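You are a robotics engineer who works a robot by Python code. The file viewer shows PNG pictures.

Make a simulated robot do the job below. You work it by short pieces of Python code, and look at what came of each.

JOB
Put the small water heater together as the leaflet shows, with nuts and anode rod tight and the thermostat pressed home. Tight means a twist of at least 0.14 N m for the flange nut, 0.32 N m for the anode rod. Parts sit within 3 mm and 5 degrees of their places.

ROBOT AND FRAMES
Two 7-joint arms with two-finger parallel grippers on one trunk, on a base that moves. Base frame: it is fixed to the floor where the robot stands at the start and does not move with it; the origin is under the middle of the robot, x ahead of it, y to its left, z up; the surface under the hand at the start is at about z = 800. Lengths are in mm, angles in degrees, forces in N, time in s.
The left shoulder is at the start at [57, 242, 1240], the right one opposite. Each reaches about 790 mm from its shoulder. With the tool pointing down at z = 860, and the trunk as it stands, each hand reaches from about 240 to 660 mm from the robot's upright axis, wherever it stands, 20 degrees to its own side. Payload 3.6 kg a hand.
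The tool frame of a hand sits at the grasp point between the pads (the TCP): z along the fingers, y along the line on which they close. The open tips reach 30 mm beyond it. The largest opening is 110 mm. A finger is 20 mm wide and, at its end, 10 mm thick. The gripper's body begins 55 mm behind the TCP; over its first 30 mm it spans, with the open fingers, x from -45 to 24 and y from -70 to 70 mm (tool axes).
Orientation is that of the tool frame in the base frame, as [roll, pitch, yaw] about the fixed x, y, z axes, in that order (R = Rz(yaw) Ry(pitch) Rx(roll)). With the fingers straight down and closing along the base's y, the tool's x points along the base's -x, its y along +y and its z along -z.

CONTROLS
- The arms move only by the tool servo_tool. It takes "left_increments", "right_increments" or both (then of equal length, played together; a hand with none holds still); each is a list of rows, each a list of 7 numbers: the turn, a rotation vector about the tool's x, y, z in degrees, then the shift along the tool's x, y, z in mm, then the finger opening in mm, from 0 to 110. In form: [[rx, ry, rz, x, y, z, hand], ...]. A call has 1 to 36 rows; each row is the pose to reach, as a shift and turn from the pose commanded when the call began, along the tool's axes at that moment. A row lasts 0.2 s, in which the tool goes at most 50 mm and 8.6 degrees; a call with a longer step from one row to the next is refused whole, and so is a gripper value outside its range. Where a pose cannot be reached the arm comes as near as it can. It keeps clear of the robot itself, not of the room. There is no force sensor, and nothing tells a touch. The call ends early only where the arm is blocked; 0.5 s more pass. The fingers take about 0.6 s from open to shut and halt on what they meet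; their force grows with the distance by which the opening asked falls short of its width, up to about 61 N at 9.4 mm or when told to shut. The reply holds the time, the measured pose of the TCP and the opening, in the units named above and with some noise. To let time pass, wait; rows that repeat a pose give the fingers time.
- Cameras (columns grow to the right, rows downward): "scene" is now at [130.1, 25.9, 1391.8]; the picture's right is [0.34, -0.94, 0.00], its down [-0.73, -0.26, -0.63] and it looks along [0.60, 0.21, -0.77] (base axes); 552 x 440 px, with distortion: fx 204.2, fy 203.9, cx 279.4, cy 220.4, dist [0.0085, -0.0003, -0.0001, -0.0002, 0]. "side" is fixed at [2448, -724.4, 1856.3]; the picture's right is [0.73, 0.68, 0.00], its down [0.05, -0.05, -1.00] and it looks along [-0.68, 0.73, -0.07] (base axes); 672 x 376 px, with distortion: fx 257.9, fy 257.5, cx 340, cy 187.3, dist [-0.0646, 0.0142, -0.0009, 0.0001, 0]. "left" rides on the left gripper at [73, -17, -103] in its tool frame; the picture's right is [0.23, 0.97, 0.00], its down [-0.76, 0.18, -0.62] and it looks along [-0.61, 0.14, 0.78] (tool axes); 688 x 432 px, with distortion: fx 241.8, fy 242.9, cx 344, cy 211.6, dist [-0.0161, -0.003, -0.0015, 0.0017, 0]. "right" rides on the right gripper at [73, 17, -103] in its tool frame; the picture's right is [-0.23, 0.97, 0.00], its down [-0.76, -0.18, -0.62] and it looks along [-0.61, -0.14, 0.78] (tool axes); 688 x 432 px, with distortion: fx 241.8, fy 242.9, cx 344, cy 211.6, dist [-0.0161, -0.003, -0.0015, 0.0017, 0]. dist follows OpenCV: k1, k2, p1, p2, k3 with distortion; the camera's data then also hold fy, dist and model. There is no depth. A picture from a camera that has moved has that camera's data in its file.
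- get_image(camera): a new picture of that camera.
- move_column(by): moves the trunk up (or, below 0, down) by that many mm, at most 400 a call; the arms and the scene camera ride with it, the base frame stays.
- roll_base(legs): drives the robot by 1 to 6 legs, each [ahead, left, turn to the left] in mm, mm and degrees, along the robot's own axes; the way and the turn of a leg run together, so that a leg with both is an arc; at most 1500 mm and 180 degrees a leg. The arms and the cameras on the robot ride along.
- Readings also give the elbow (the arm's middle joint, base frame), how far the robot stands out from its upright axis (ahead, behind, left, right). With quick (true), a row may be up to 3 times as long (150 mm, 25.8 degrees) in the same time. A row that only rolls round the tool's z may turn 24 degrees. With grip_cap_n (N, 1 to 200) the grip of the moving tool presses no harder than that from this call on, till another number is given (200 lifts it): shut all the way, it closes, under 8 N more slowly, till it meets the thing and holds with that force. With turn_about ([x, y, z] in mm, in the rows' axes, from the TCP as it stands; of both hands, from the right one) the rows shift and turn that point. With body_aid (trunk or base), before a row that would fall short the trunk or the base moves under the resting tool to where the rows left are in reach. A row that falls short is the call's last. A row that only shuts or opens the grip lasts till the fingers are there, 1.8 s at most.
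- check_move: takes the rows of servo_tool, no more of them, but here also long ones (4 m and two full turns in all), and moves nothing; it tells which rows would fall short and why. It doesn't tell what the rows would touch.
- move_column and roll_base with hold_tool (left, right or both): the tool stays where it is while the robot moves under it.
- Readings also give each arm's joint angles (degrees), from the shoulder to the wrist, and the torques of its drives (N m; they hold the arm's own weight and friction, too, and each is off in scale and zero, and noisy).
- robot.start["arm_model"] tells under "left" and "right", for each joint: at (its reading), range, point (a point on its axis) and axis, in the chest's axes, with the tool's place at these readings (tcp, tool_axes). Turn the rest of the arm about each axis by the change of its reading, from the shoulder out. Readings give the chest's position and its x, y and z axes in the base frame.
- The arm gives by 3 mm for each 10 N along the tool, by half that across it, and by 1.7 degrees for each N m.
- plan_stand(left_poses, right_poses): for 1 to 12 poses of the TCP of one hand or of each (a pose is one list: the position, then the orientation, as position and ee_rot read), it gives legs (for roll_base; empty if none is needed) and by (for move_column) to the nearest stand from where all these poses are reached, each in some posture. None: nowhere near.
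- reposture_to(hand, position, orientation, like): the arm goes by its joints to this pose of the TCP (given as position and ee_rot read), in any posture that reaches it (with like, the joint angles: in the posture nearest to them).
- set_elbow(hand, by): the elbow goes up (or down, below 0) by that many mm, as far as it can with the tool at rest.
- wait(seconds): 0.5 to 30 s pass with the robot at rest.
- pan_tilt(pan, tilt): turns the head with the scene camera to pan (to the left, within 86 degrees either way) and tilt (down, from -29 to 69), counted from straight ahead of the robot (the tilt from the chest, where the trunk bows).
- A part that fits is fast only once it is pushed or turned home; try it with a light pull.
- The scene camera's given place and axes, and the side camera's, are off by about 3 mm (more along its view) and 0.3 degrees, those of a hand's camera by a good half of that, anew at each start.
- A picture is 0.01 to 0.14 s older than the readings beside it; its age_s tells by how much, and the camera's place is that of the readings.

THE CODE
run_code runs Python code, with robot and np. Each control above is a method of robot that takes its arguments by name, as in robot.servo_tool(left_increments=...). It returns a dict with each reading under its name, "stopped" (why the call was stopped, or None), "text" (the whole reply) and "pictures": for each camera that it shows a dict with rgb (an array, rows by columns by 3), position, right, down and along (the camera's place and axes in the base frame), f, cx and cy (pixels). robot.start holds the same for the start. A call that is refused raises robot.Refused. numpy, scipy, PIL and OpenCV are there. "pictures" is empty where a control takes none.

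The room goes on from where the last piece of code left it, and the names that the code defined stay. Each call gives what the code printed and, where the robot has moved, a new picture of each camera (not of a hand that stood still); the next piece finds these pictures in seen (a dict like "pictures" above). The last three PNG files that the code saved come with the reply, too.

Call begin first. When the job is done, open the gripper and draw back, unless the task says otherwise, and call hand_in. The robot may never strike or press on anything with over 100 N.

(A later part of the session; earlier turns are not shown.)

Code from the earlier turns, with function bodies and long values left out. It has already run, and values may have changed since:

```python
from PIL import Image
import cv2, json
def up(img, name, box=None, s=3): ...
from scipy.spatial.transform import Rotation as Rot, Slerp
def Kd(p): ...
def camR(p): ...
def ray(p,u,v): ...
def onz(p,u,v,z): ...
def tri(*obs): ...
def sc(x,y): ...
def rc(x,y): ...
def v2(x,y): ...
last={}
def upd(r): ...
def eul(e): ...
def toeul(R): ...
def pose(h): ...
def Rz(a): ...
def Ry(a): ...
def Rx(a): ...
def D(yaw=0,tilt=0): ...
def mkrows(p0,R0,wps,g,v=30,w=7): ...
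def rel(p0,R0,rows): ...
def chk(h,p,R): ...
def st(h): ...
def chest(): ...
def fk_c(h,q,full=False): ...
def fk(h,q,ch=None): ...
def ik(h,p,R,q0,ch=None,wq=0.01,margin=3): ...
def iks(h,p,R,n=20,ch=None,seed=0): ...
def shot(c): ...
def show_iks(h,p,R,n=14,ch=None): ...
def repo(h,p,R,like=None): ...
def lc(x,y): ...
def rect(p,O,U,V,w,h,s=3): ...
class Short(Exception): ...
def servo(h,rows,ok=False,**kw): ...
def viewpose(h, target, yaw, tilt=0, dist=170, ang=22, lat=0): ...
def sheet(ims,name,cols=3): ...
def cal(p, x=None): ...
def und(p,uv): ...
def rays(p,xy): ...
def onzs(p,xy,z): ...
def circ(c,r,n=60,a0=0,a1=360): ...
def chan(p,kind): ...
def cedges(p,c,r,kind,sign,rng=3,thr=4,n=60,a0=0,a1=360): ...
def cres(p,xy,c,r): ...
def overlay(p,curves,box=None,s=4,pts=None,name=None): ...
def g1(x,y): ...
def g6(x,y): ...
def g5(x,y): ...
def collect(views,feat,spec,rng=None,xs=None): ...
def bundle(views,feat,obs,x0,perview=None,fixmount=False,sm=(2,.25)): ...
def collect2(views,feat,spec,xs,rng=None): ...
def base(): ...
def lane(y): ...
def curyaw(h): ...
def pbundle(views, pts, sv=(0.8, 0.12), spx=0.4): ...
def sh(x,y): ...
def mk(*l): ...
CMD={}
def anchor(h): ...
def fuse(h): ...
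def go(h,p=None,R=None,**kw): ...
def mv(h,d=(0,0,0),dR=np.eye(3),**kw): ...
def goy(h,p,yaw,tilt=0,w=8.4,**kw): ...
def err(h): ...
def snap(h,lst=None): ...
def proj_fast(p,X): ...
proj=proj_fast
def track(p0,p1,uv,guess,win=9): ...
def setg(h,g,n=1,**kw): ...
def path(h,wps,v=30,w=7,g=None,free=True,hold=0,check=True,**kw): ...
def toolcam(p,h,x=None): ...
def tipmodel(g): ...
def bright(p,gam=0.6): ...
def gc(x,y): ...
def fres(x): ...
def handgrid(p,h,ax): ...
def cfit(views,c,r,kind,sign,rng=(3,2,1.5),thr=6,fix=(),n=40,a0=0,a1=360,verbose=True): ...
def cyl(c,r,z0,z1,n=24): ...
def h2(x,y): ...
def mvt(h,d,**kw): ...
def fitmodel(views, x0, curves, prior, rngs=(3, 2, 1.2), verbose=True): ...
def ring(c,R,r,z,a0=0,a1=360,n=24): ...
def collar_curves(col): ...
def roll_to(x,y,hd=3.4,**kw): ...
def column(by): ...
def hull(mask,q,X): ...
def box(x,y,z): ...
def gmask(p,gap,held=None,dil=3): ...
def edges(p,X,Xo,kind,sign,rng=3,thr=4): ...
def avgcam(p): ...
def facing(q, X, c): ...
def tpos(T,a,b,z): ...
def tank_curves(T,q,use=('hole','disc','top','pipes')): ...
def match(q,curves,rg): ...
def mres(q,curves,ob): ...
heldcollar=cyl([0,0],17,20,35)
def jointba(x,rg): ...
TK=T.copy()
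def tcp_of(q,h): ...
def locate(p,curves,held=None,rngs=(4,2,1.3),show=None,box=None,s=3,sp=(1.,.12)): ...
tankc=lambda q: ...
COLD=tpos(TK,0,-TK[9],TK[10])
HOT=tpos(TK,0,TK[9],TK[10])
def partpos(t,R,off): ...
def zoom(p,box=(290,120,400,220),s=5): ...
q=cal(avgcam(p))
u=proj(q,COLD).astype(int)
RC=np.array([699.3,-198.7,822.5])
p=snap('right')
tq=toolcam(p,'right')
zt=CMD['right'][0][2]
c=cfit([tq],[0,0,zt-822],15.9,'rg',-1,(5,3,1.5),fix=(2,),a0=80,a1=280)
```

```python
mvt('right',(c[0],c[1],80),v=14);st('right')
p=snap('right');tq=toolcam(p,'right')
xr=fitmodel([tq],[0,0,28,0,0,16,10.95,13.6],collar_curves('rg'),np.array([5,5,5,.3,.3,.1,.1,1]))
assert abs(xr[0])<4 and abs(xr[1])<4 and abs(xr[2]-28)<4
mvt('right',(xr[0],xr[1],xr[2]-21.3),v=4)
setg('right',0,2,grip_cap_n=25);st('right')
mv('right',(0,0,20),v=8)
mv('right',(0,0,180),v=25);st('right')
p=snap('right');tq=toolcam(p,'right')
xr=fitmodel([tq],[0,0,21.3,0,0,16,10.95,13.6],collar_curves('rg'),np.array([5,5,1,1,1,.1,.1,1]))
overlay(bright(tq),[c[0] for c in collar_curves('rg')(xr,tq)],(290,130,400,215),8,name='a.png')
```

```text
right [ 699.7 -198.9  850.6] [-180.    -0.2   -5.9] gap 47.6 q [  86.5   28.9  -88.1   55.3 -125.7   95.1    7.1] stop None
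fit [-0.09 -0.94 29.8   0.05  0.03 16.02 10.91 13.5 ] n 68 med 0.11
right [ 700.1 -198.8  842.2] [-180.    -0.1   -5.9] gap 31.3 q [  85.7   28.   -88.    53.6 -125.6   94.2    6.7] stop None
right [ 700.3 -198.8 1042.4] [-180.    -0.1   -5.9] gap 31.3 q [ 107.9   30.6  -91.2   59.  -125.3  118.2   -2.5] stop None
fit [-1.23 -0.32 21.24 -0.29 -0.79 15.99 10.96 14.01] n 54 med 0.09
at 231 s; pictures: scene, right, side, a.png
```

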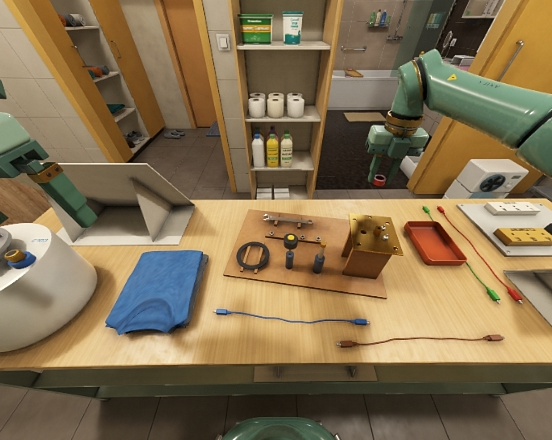

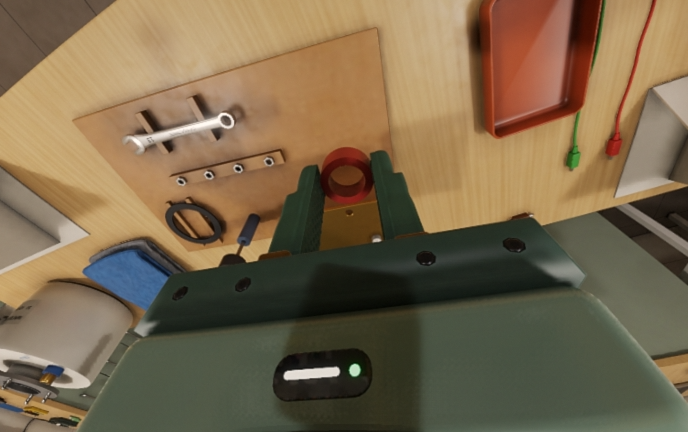

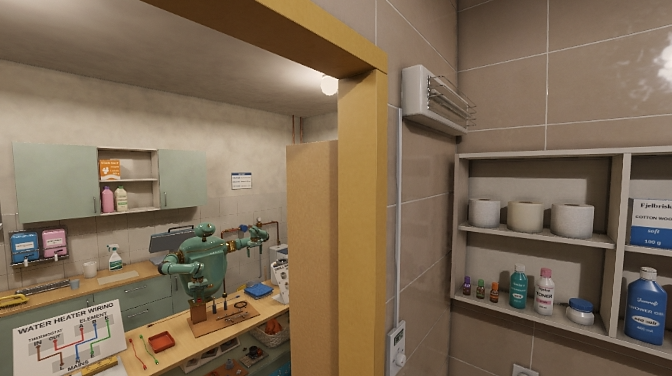

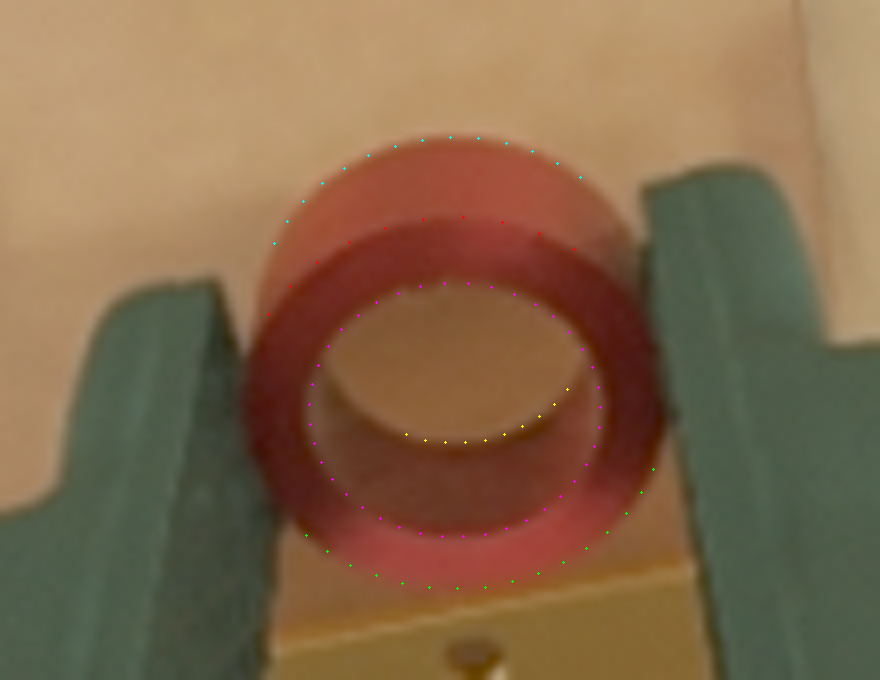

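```python
go('right',[490,-150,1045],D(-186))
column(130);st('left');st('right')
roll_to(lane(730)-8,720)
goy('right',[HOT[0],HOT[1],1110],-265.7);st('right')
go('right',[HOT[0],HOT[1],1062],D(-265.7),v=15)
go('right',[HOT[0],HOT[1],1048],D(-265.7),v=5)
p=snap('right');q,t,R=locate(p,tankc,heldcollar,show='a.png',s=4)
off=[xr[0],xr[1],xr[2]+14];print(partpos(t,R,off)-HOT)
```

```text
chest [85.2, 33.4, 1293.5] None
left [ 410.8  366.8 1278.1] [179.9   0.3   3.4] gap 109.4 q [ 116.9   65.2  -83.2  114.3 -125.4  143.6   -2.7] stop None
right [ 490.9 -149.7 1173.1] [-179.9    0.1   -6.3] gap 31.3 q [ 101.3   47.4  -85.7  112.  -122.4  119.8   33.8] stop None
base [ 11.9 730.2   2.5] None [518.0, 316.0, 581.0, 516.0]
right [ 420.6  734.6 1109.5] [179.9   0.1 -85.7] gap 31.3 q [  84.3   14.9  -77.3  100.6 -142.4  126.9  127.1] stop None
located [ 421.01  733.45 1047.97] rot [-0.    0.14  0.1 ] minus cmd [-0.27 -1.25  0.17] n 60 med 0.10
[-0.17 -0.28 10.4 ]
at 246 s; pictures: scene, right, left, side, a.png
```

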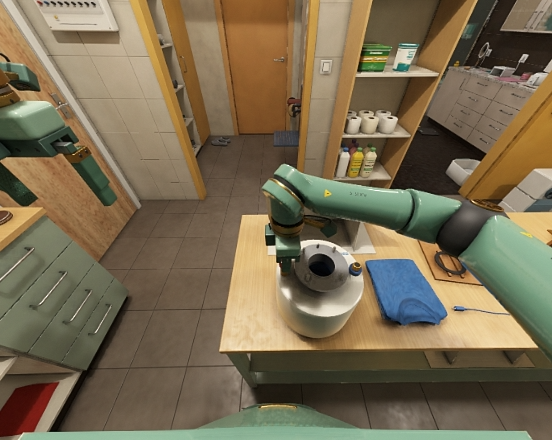

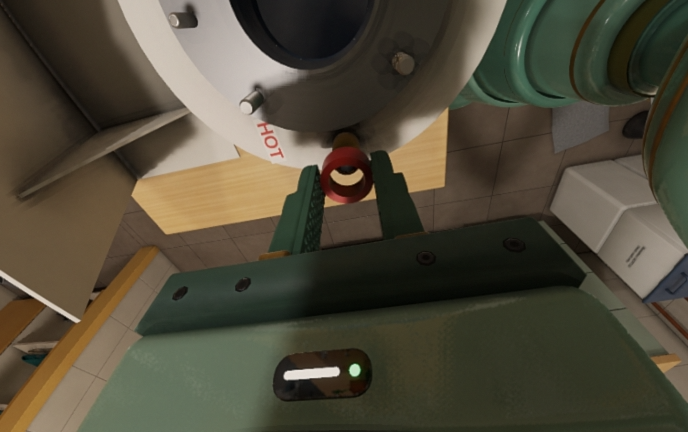

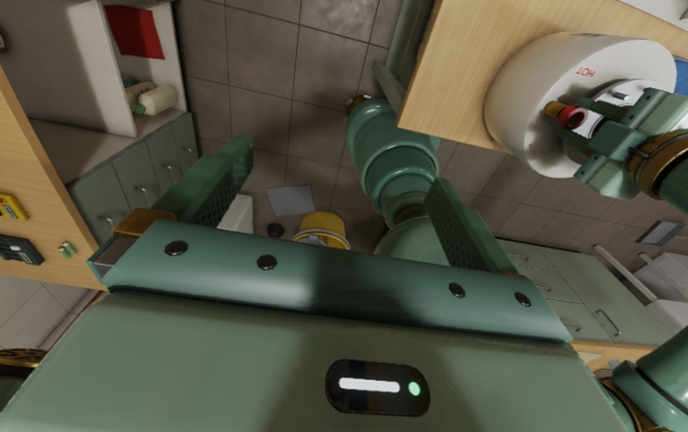

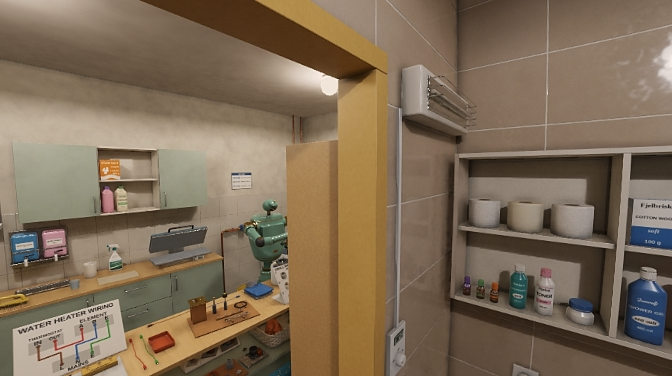

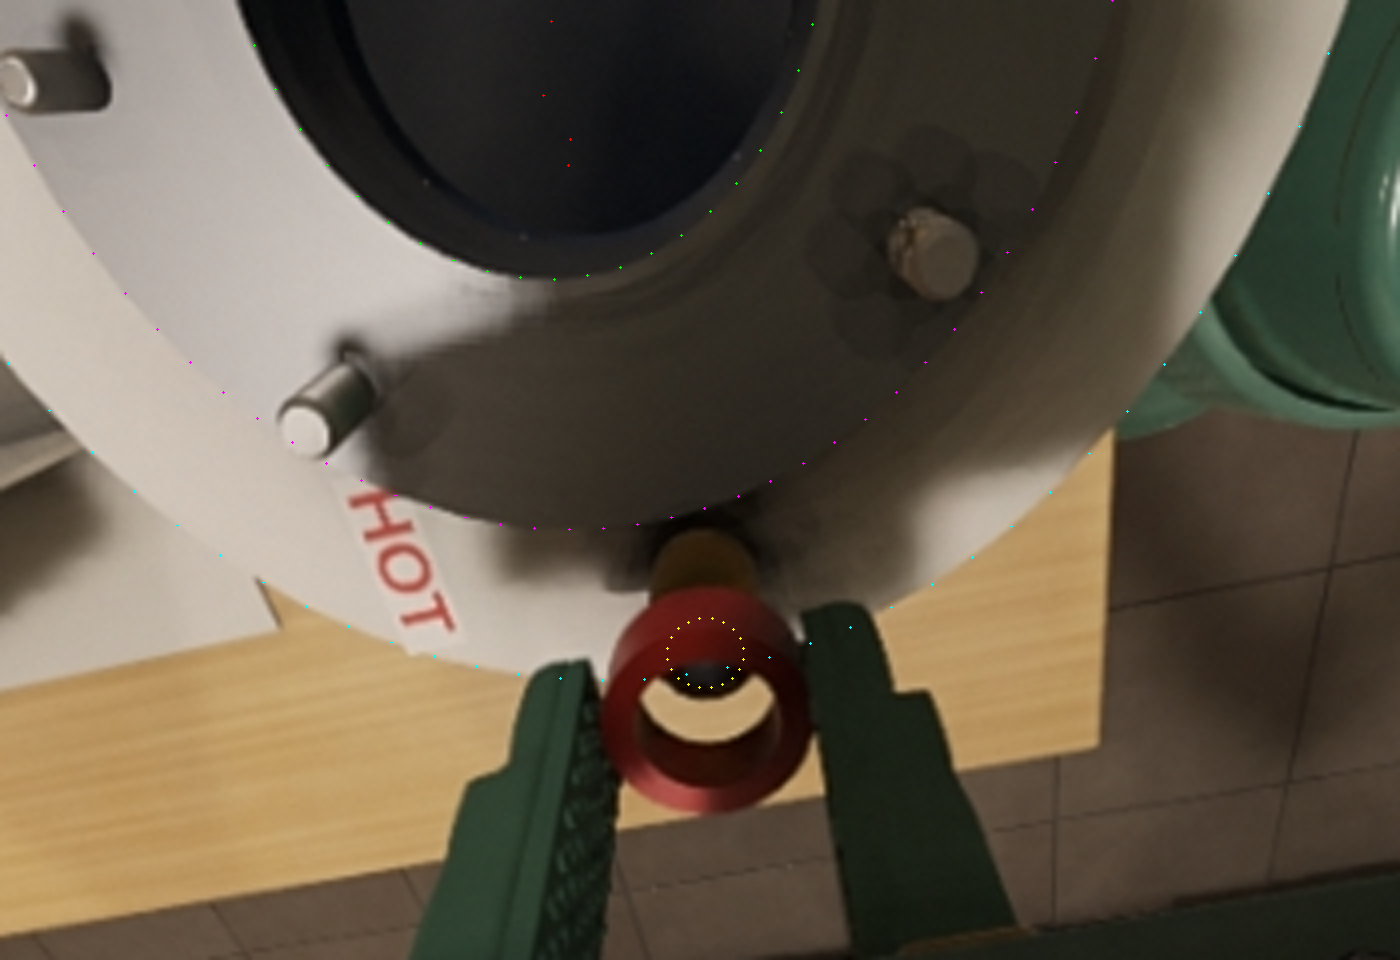

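```python
ims=[];z0=t[2]-CMD['right'][0][2]
for dz in(-8,-4,-4,-9,-9,-5,-3,-2,-2):
    e=(HOT-partpos(t,R,off))*0.7;e[2]=dz
    if partpos(t,R,off)[2]<1002: e[:2]=0
    mv('right',e,v=3,free=False)
    p=snap('right');q,t,R=locate(p,tankc,heldcollar);print('  collar bottom',partpos(t,R,off)-HOT*[1,1,0],last['right_joint torques']);ims.append(zoom(p,s=4))
    if t[2]-CMD['right'][0][2]-z0>2.6: break
sheet(ims,'a.png',4)
```

```text
located [ 421.27  734.65 1040.24] rot [0.06 0.13 0.1 ] minus cmd [-0.13 -0.25  0.44] n 62 med 0.14
  collar bottom [   0.09    0.95 1005.  ] [14.82, -0.9, 7.56, 2.02, 0.07, -0.01, -0.07]
located [ 421.3   734.54 1036.33] rot [0.31 0.12 0.06] minus cmd [-0.03  0.31  0.53] n 64 med 0.20
  collar bottom [   0.13    1.   1001.1 ] [14.84, -0.98, 7.61, 2.11, 0.07, 0.0, -0.07]
located [ 421.12  733.99 1033.27] rot [0.14 0.1  0.1 ] minus cmd [-0.22 -0.25  1.47] n 66 med 0.14
  collar bottom [ -0.04   0.33 998.04] [14.59, -1.31, 7.33, 2.08, 0.14, 0.19, -0.08]
located [ 421.    733.93 1024.78] rot [0.2  0.01 0.11] minus cmd [-0.33 -0.31  1.98] n 62 med 0.17
  collar bottom [ -0.1    0.31 989.54] [13.89, -0.3, 6.56, 2.15, 0.27, 0.52, -0.09]
located [ 421.    733.99 1015.38] rot [0.2  0.03 0.07] minus cmd [-0.34 -0.25  1.58] n 63 med 0.14
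  collar bottom [ -0.12   0.37 980.15] [13.66, -0.49, 6.35, 2.3, 0.41, 0.62, -0.06]
located [ 420.93  734.39 1009.85] rot [0.23 0.02 0.12] minus cmd [-0.4   0.16  1.05] n 65 med 0.20
  collar bottom [ -0.17   0.8  974.62] [14.17, -1.6, 7.21, 2.47, 0.29, 0.16, -0.08]
located [ 421.13  734.06 1007.18] rot [0.09 0.15 0.13] minus cmd [-0.2  -0.17  1.38] n 61 med 0.15
  collar bottom [ -0.05   0.38 971.94] [14.72, -0.74, 7.35, 2.01, -0.06, 0.11, -0.05]
located [ 420.99  734.26 1006.03] rot [ 0.1  -0.03  0.07] minus cmd [-0.35  0.02  2.23] n 67 med 0.19
  collar bottom [ -0.09   0.58 970.79] [13.38, -1.24, 6.32, 2.07, 0.22, 0.08, -0.08]
located [ 421.13  734.27 1006.1 ] rot [0.07 0.02 0.  ] minus cmd [-0.21  0.04  4.3 ] n 64 med 0.13
  collar bottom [  0.02   0.58 970.86] [13.01, -1.08, 6.05, 1.55, -0.08, -0.29, -0.1]
at 257 s; pictures: scene, right, side, a.png
```

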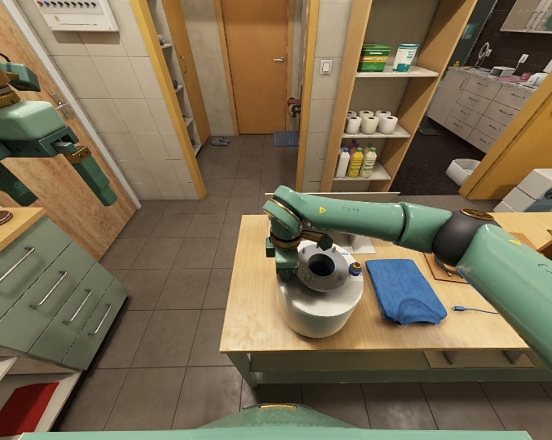

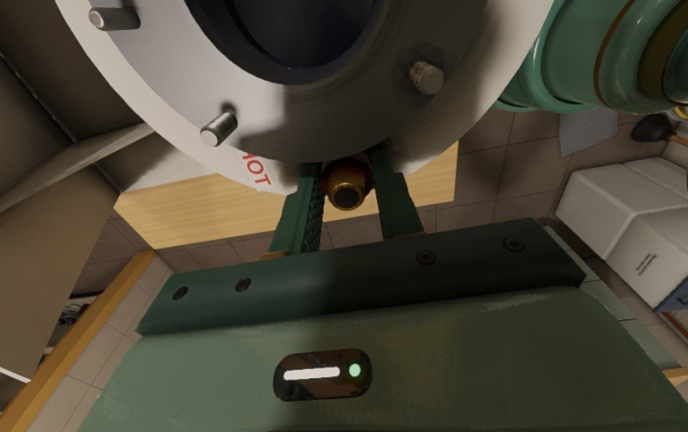

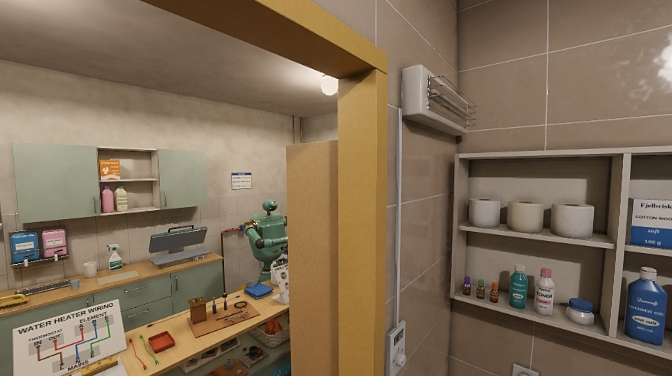

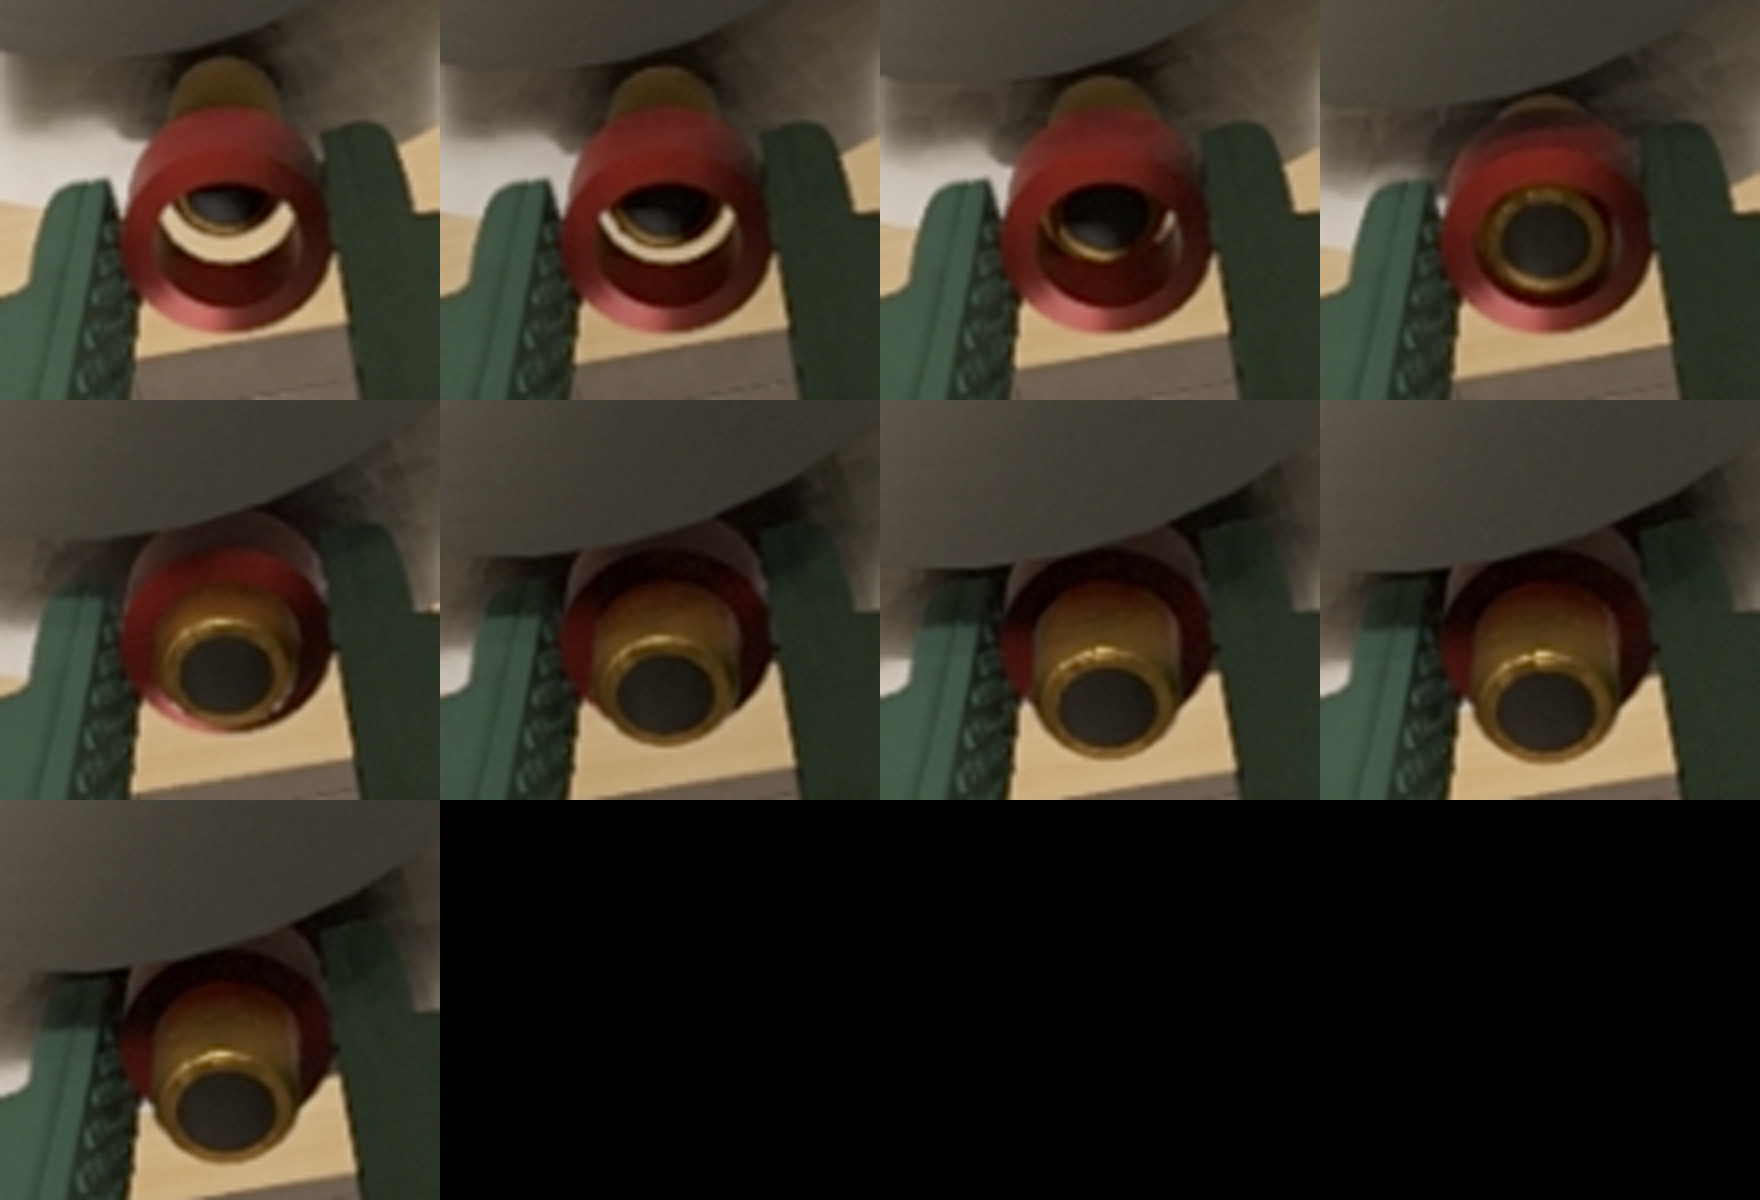

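```python
mv('right',(0,0,3.5),v=3,free=False)
setg('right',48,2)
mv('right',(0,0,80),v=15)
setg('right',110)
SV=[]
for yaw,tilt,pp in [(-265,-25,[428,598,1085]),(-177,-25,[470,643,1085]),(-87,-25,[428,685,1085]),(-87,0,[428,650,1075])]:
    try: goy('right',pp,yaw,tilt)
    except Short as e: print(yaw,pp,e);continue
    p=snap('right');q,t,R=locate(p,tankc);SV.append(q)
sheet([cv2.resize(bright(p,.8)['rgb'][:230,180:520],None,fx=2.5,fy=2.5,interpolation=cv2.INTER_CUBIC) for p in SV],'a.png',2)
```

```text
located [ 426.63  597.92 1085.22] rot [-0.19  0.01 -0.01] minus cmd [-1.04 -0.03  0.17] n 174 med 0.19
located [ 469.75  643.1  1086.49] rot [ 0.05  0.09 -0.03] minus cmd [-0.19 -0.04  1.51] n 166 med 0.17
located [ 427.86  685.29 1086.36] rot [-0.16 -0.05  0.14] minus cmd [-0.08  0.21  1.23] n 164 med 0.18
located [ 427.35  649.91 1075.62] rot [-0.28 -0.34 -0.23] minus cmd [-0.63 -0.29  0.63] n 152 med 0.10
at 271 s; pictures: scene, right, side, a.png
```

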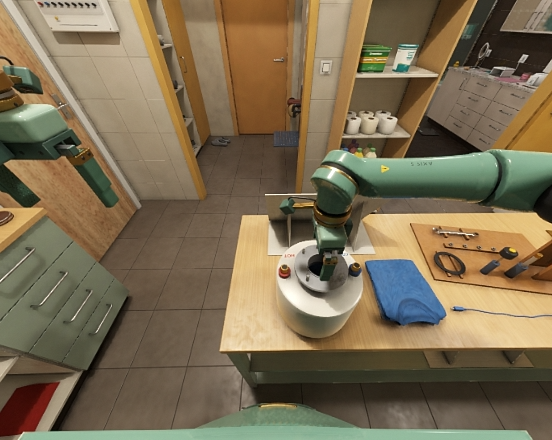

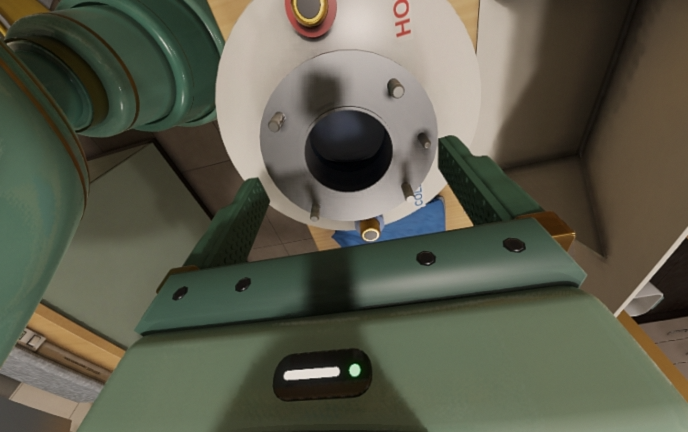

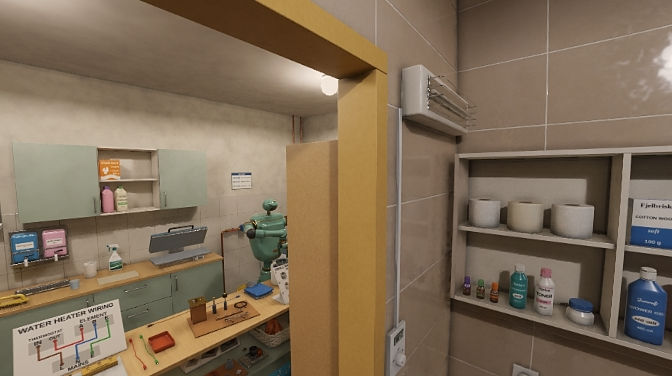

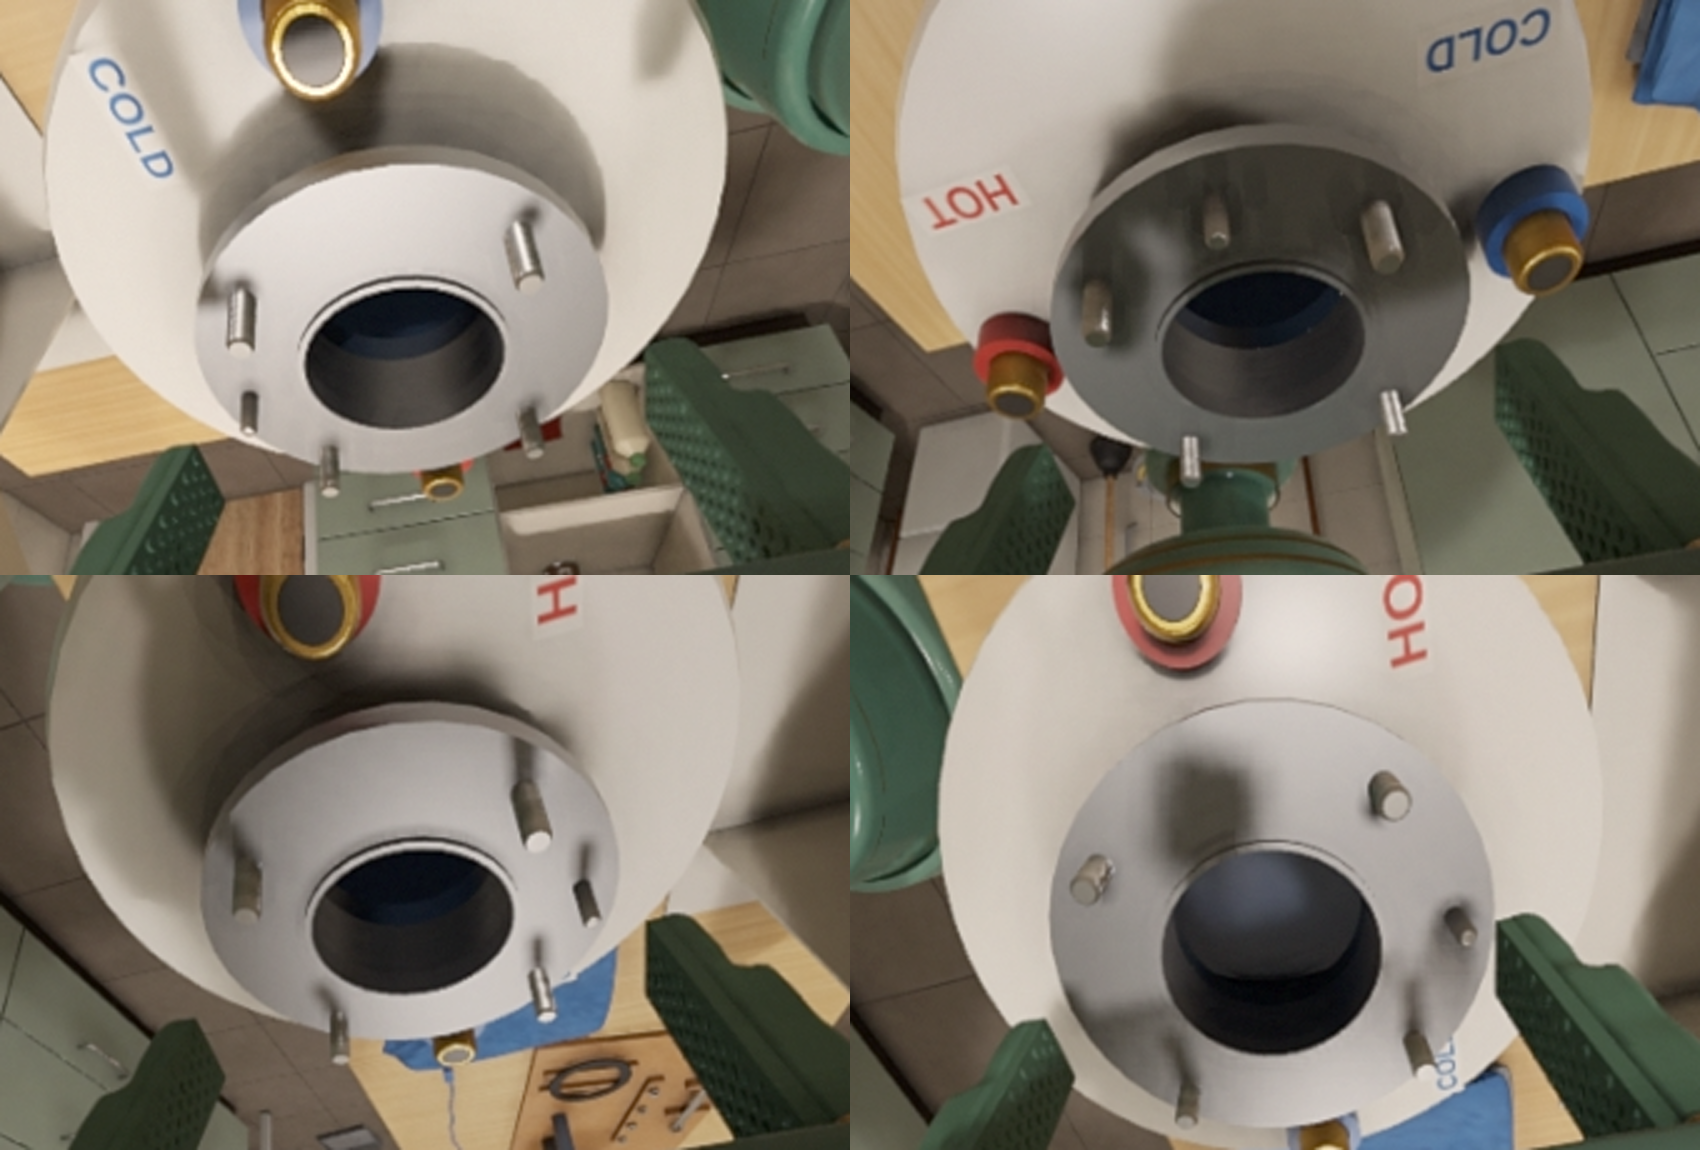

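```python
sp={'fr':mk((241,349),(1388,265),(545,1013),(1423,1070)),'nr':mk((530,283),(1397,427),(340,1058),(1186,1122)),'fl':mk((330,492),(1097,338),(538,840),(1394,803)),'nl':mk((533,452),(1190,480),(245,913),(1087,887)),'key':mk((248,429),(1217,240),(591,918),(1466,938))}
for k,o in sp.items():
    X,r=tri(*[(SV[i],*uv) for i,uv in o.items()]);print(k,X,Rz(-TK[2])[:2,:2]@(X[:2]-TK[:2]),np.abs(r).max())
ims=[]
for q in (SV[0],SV[2]):
    u=proj(q,tpos(TK,0,0,1007)).astype(int)
    ims.append(overlay(bright(q),[circ(tpos(TK,0,0,1007.6),35.6,40),circ(tpos(TK,0,0,1005.1),35.6,40)],(u[0]-50,u[1]-45,u[0]+50,u[1]+5),14))
Image.fromarray(np.vstack(ims)).save('a.png')
goy('right',[435,520,1150],-177)
roll_to(lane(330),330)
column(-100);st('right');st('left')
```

```text
fr [ 470.38  606.31 1024.33] [ 39.34 -39.48] 0.7
nr [ 391.69  599.73 1023.17] [-39.62 -40.17] 3.0
fl [ 464.95  685.52 1024.69] [39.84 39.91] 0.9
nl [ 385.97  680.06 1024.  ] [-39.33  40.37] 0.7
key [ 483.67  646.79 1019.65] [55.61 -0.1 ] 1.0
base [ 43.5 327.4   3.3] None [516.0, 315.0, 581.0, 536.0]
chest [91.3, 335.3, 1196.9] None
right [ 470.5  125.5 1052.2] [179.8   0.1   3.8] gap 110.2 q [ 100.1   54.9  -83.1  120.5 -125.3  119.9   24.8] stop None
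left [ 391.5  669.  1179.5] [-179.9    0.2    3.7] gap 109.4 q [ 120.    68.   -80.2  119.3 -125.   145.9   -1.6] stop None
at 279 s; pictures: scene, right, left, side, a.png
```

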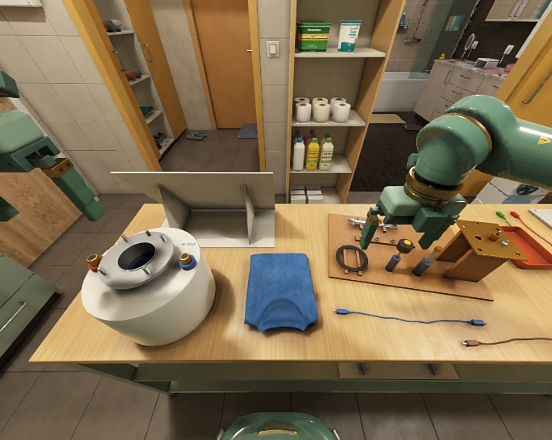

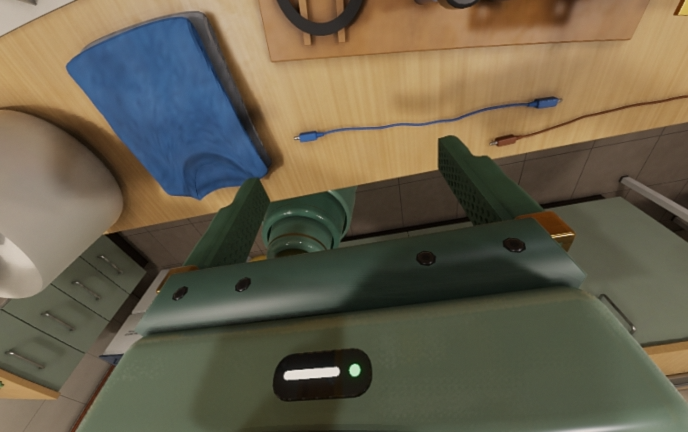

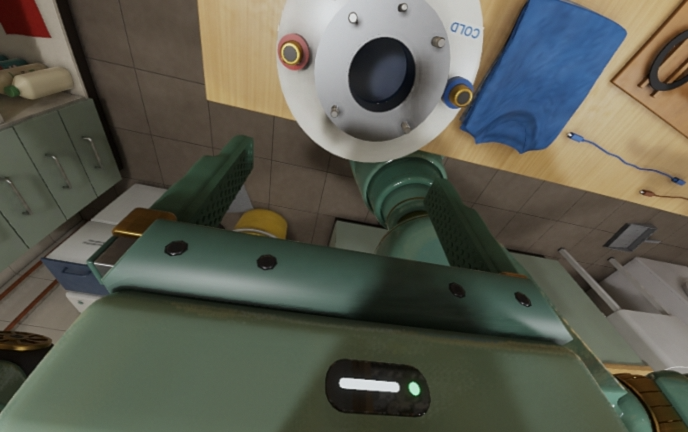

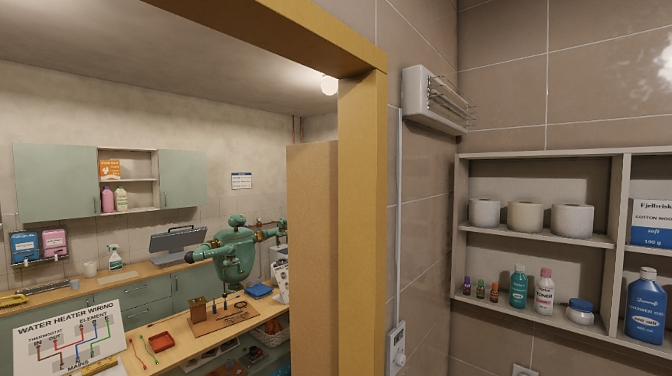

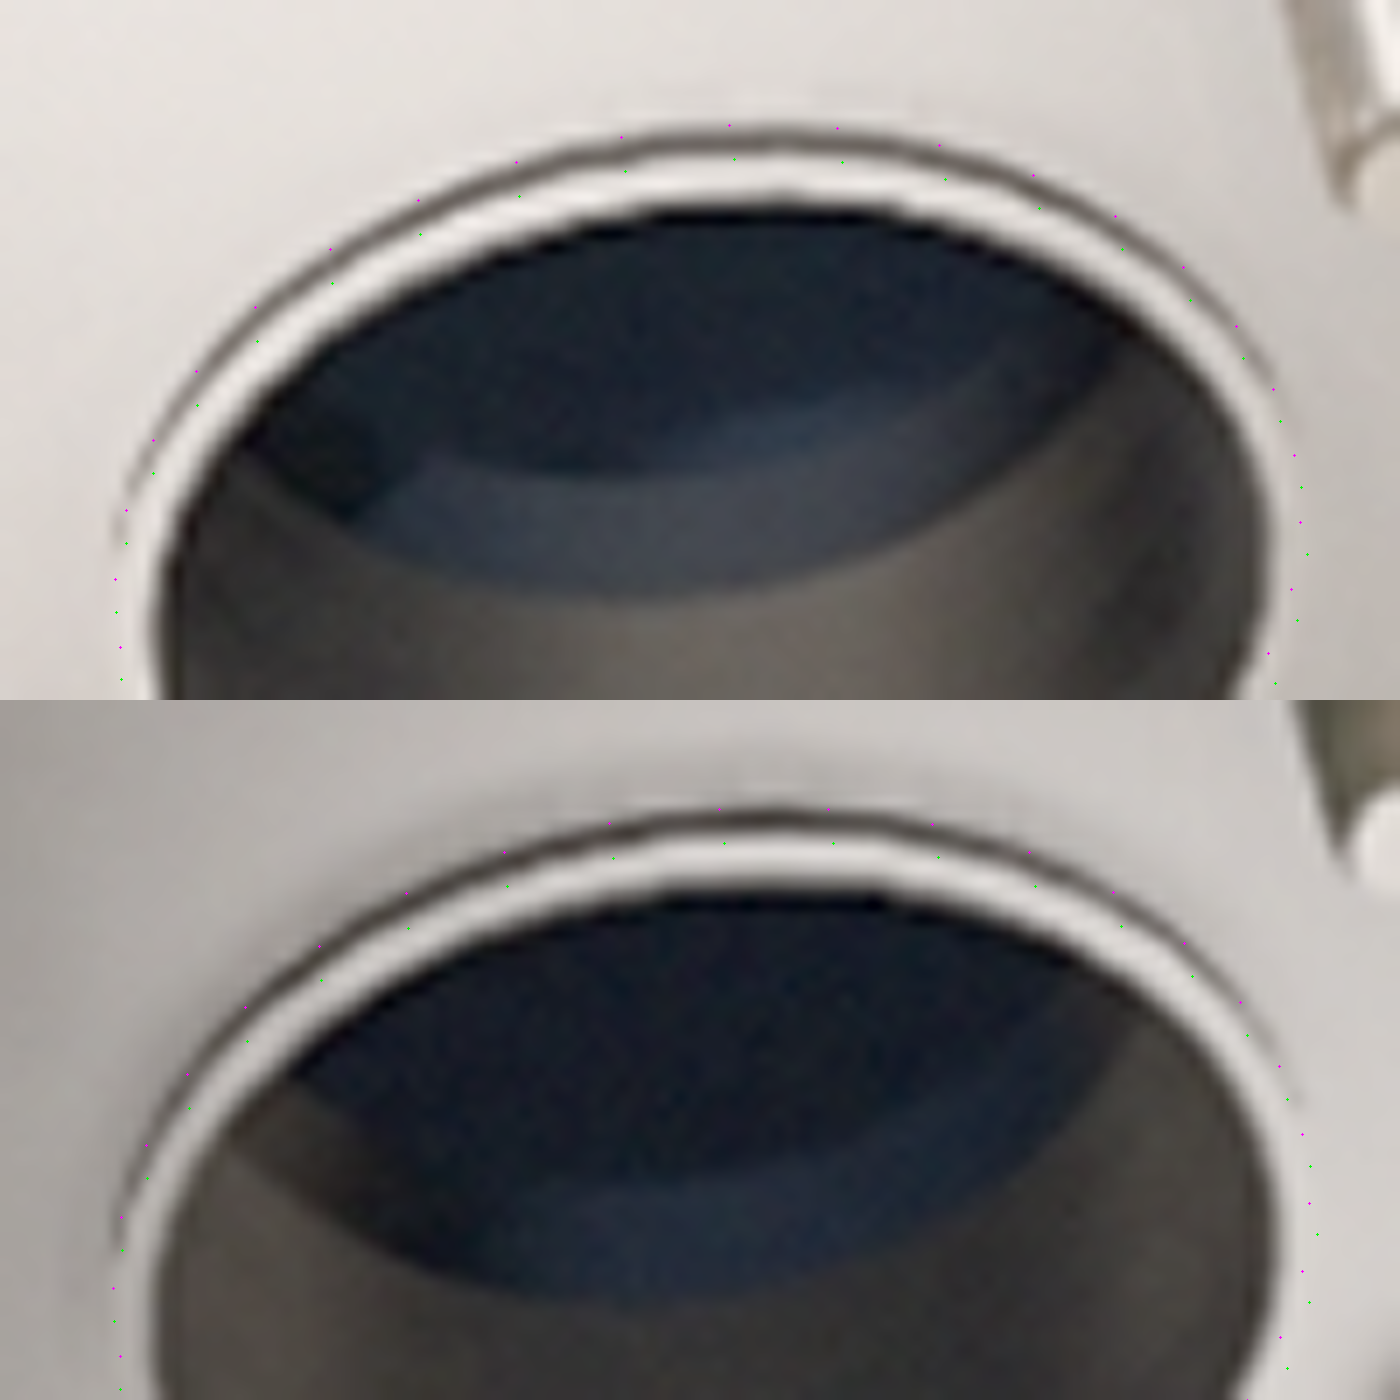

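```python
GK=np.array([585.5,133.5,820.])
KV=[]
for yaw,tilt,pp in [(-186,0,[590,133,990]),(-186,-20,[635,133,900]),(-186,0,[586,133,900]),(-186,0,[560,133,900])]:
    goy('right',pp,yaw,tilt,v=25);p=snap('right',KV);p['mask']=gmask(p,110)
KVq=[cal(avgcam(p)) for p in KV]
go_=cfit(KVq,GK,47.5,'r',1,(5,3,1.5),n=80,a0=95,a1=265)
gi=cfit(KVq,GK,37,'r',-1,(5,3,1.5),n=80,a0=-80,a1=80)
sheet([overlay(bright(q),[circ(go_[:3],go_[3],40),circ(gi[:3],gi[3],40)],(240,40,460,220),4) for q in KVq],'a.png',2)
```

```text
circle [584.63 134.86 820.11  48.62] n 320 med res 0.21
circle [584.85 134.57 819.65  36.39] n 237 med res 0.32
at 286 s; pictures: scene, right, side, a.png
```

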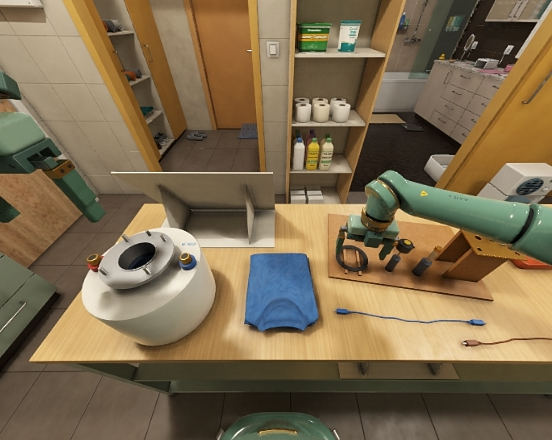

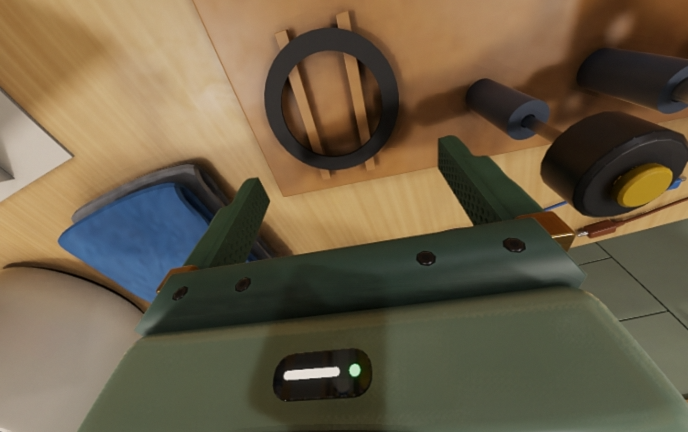

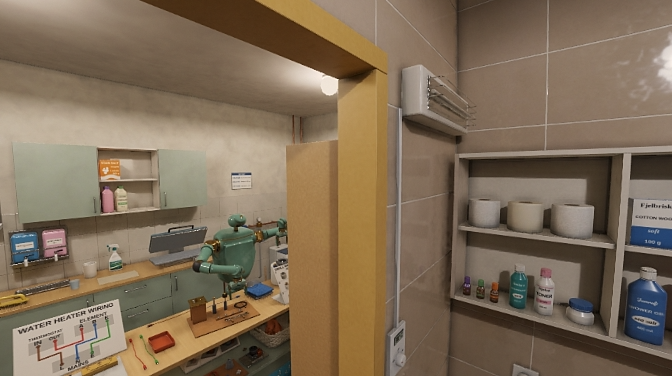

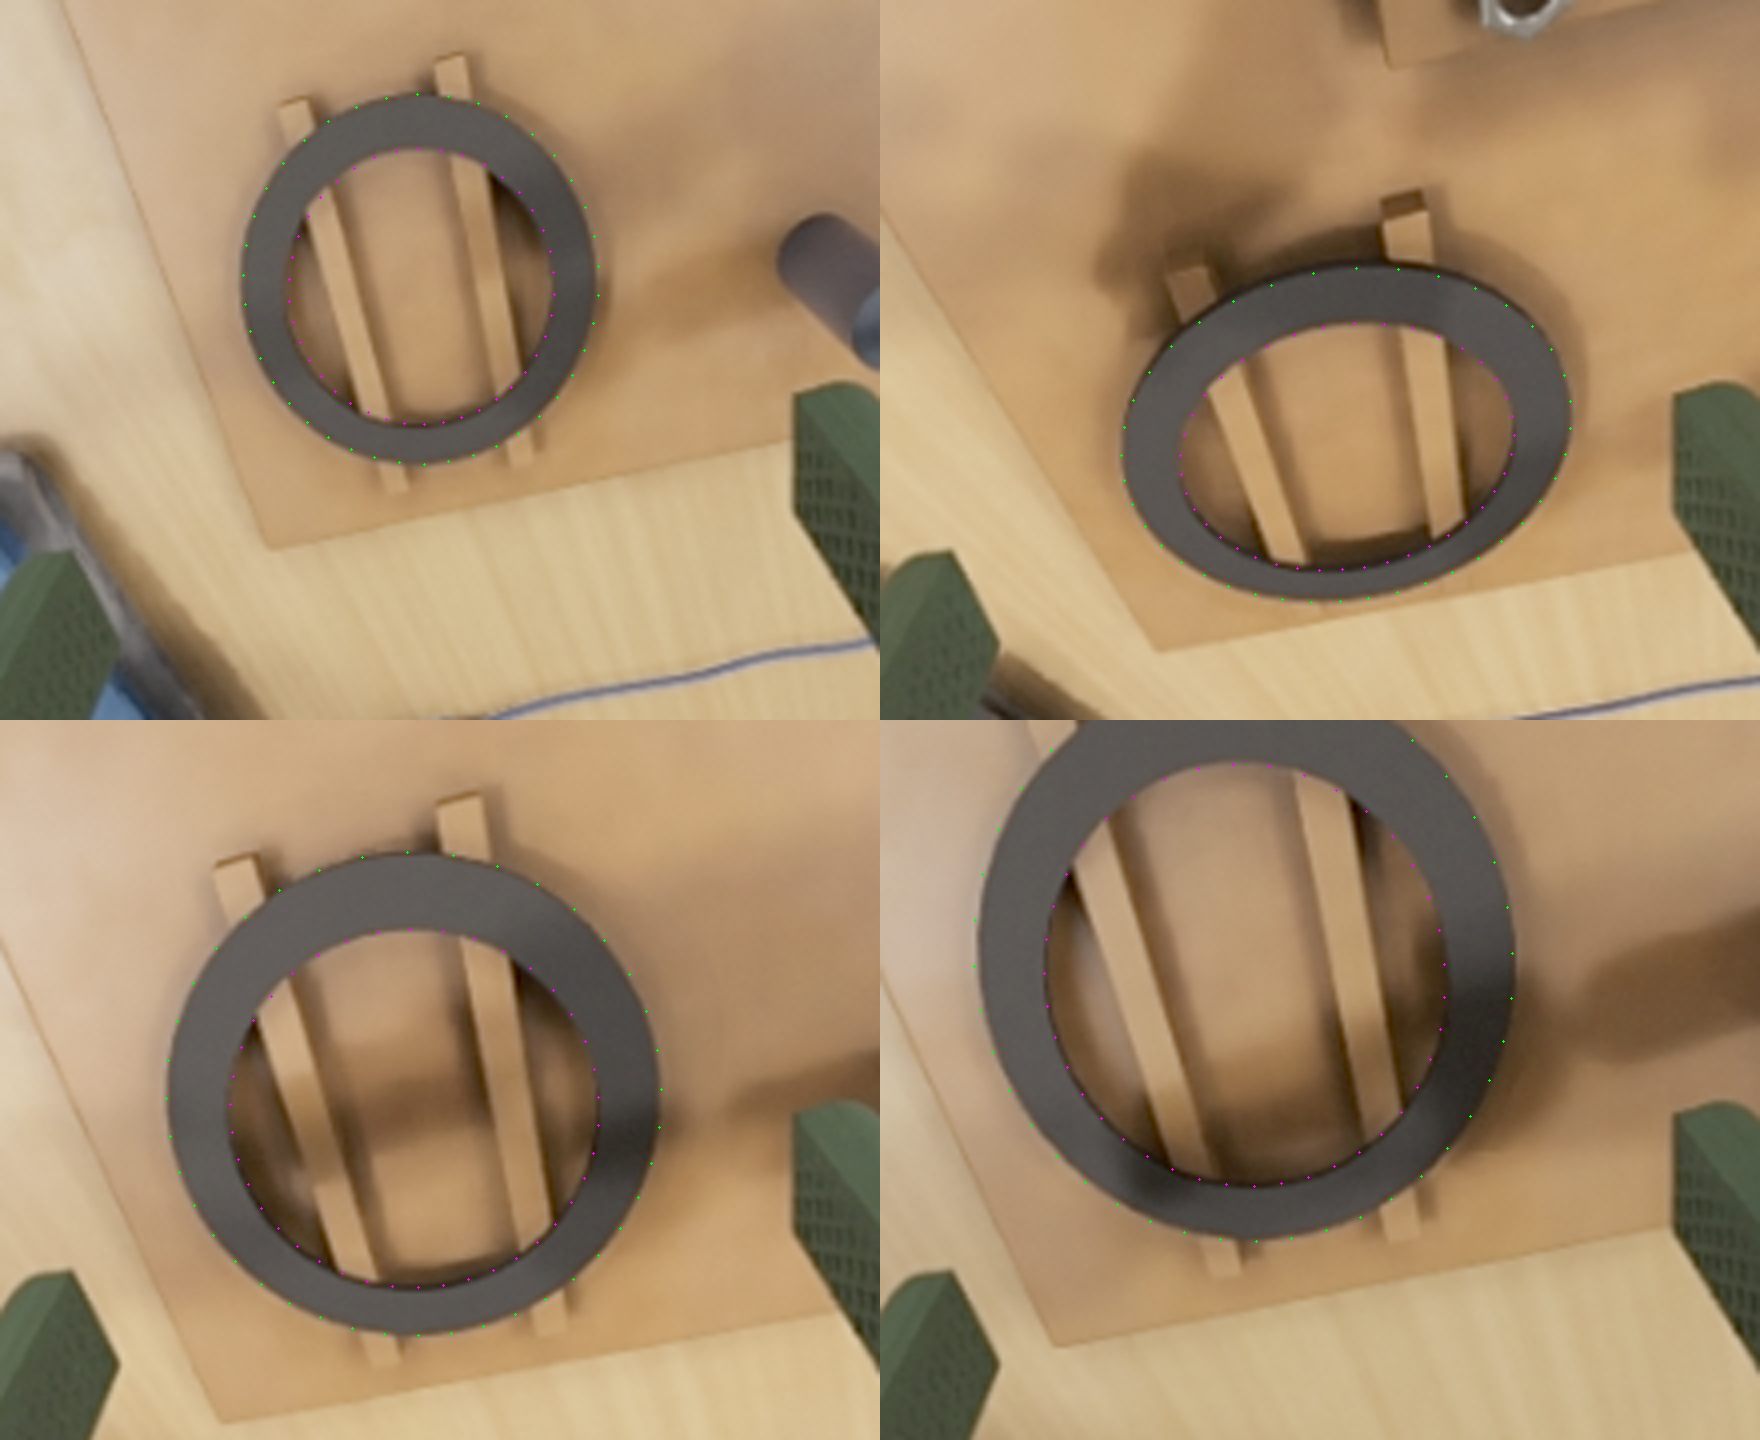

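```python
def gasket_curves(x,q):
    c=x[:3];R=Rot.from_rotvec(np.radians([x[3],x[4],0])).as_matrix();ro,ri,h=x[5:8]
    return [(*ring(c,R,ro,0,110,250,30),'gray',1,5),(*ring(c,R,ri,0,-70,70,24),'gray',-1,5),(*ring(c,R,ro,h,-35,35,14),'gray',1,5),(*ring(c,R,ri,h,140,220,14),'gray',-1,5)]
go('right',[584.7,134.7,880],D(-186),v=15)
go('right',[584.7,134.7,856],D(-186),v=8)
p=snap('right');tq=toolcam(p,'right');tq['mask']=gmask(p,110)
xg=fitmodel([tq],[0,0,36,0,0,48.6,36.5,3],gasket_curves,np.array([5,5,3,.3,.3,.15,.3,1]));st('right');print(CMD['right'][0])
overlay(bright(tq),[c[0] for c in gasket_curves(xg,tq)],(230,60,480,240),6,name='a.png')
```

```text
fit [ 0.5   0.64 35.33  0.02 -0.06 48.58 36.7   2.87] n 61 med 0.09
right [585.2 135.4 854.7] [179.9   0.   -5.9] gap 110.2 q [  78.8   38.9  -88.1   84.6 -132.2   93.9   28. ] stop None
[584.67 134.86 856.07]
at 289 s; pictures: scene, right, side, a.png
```

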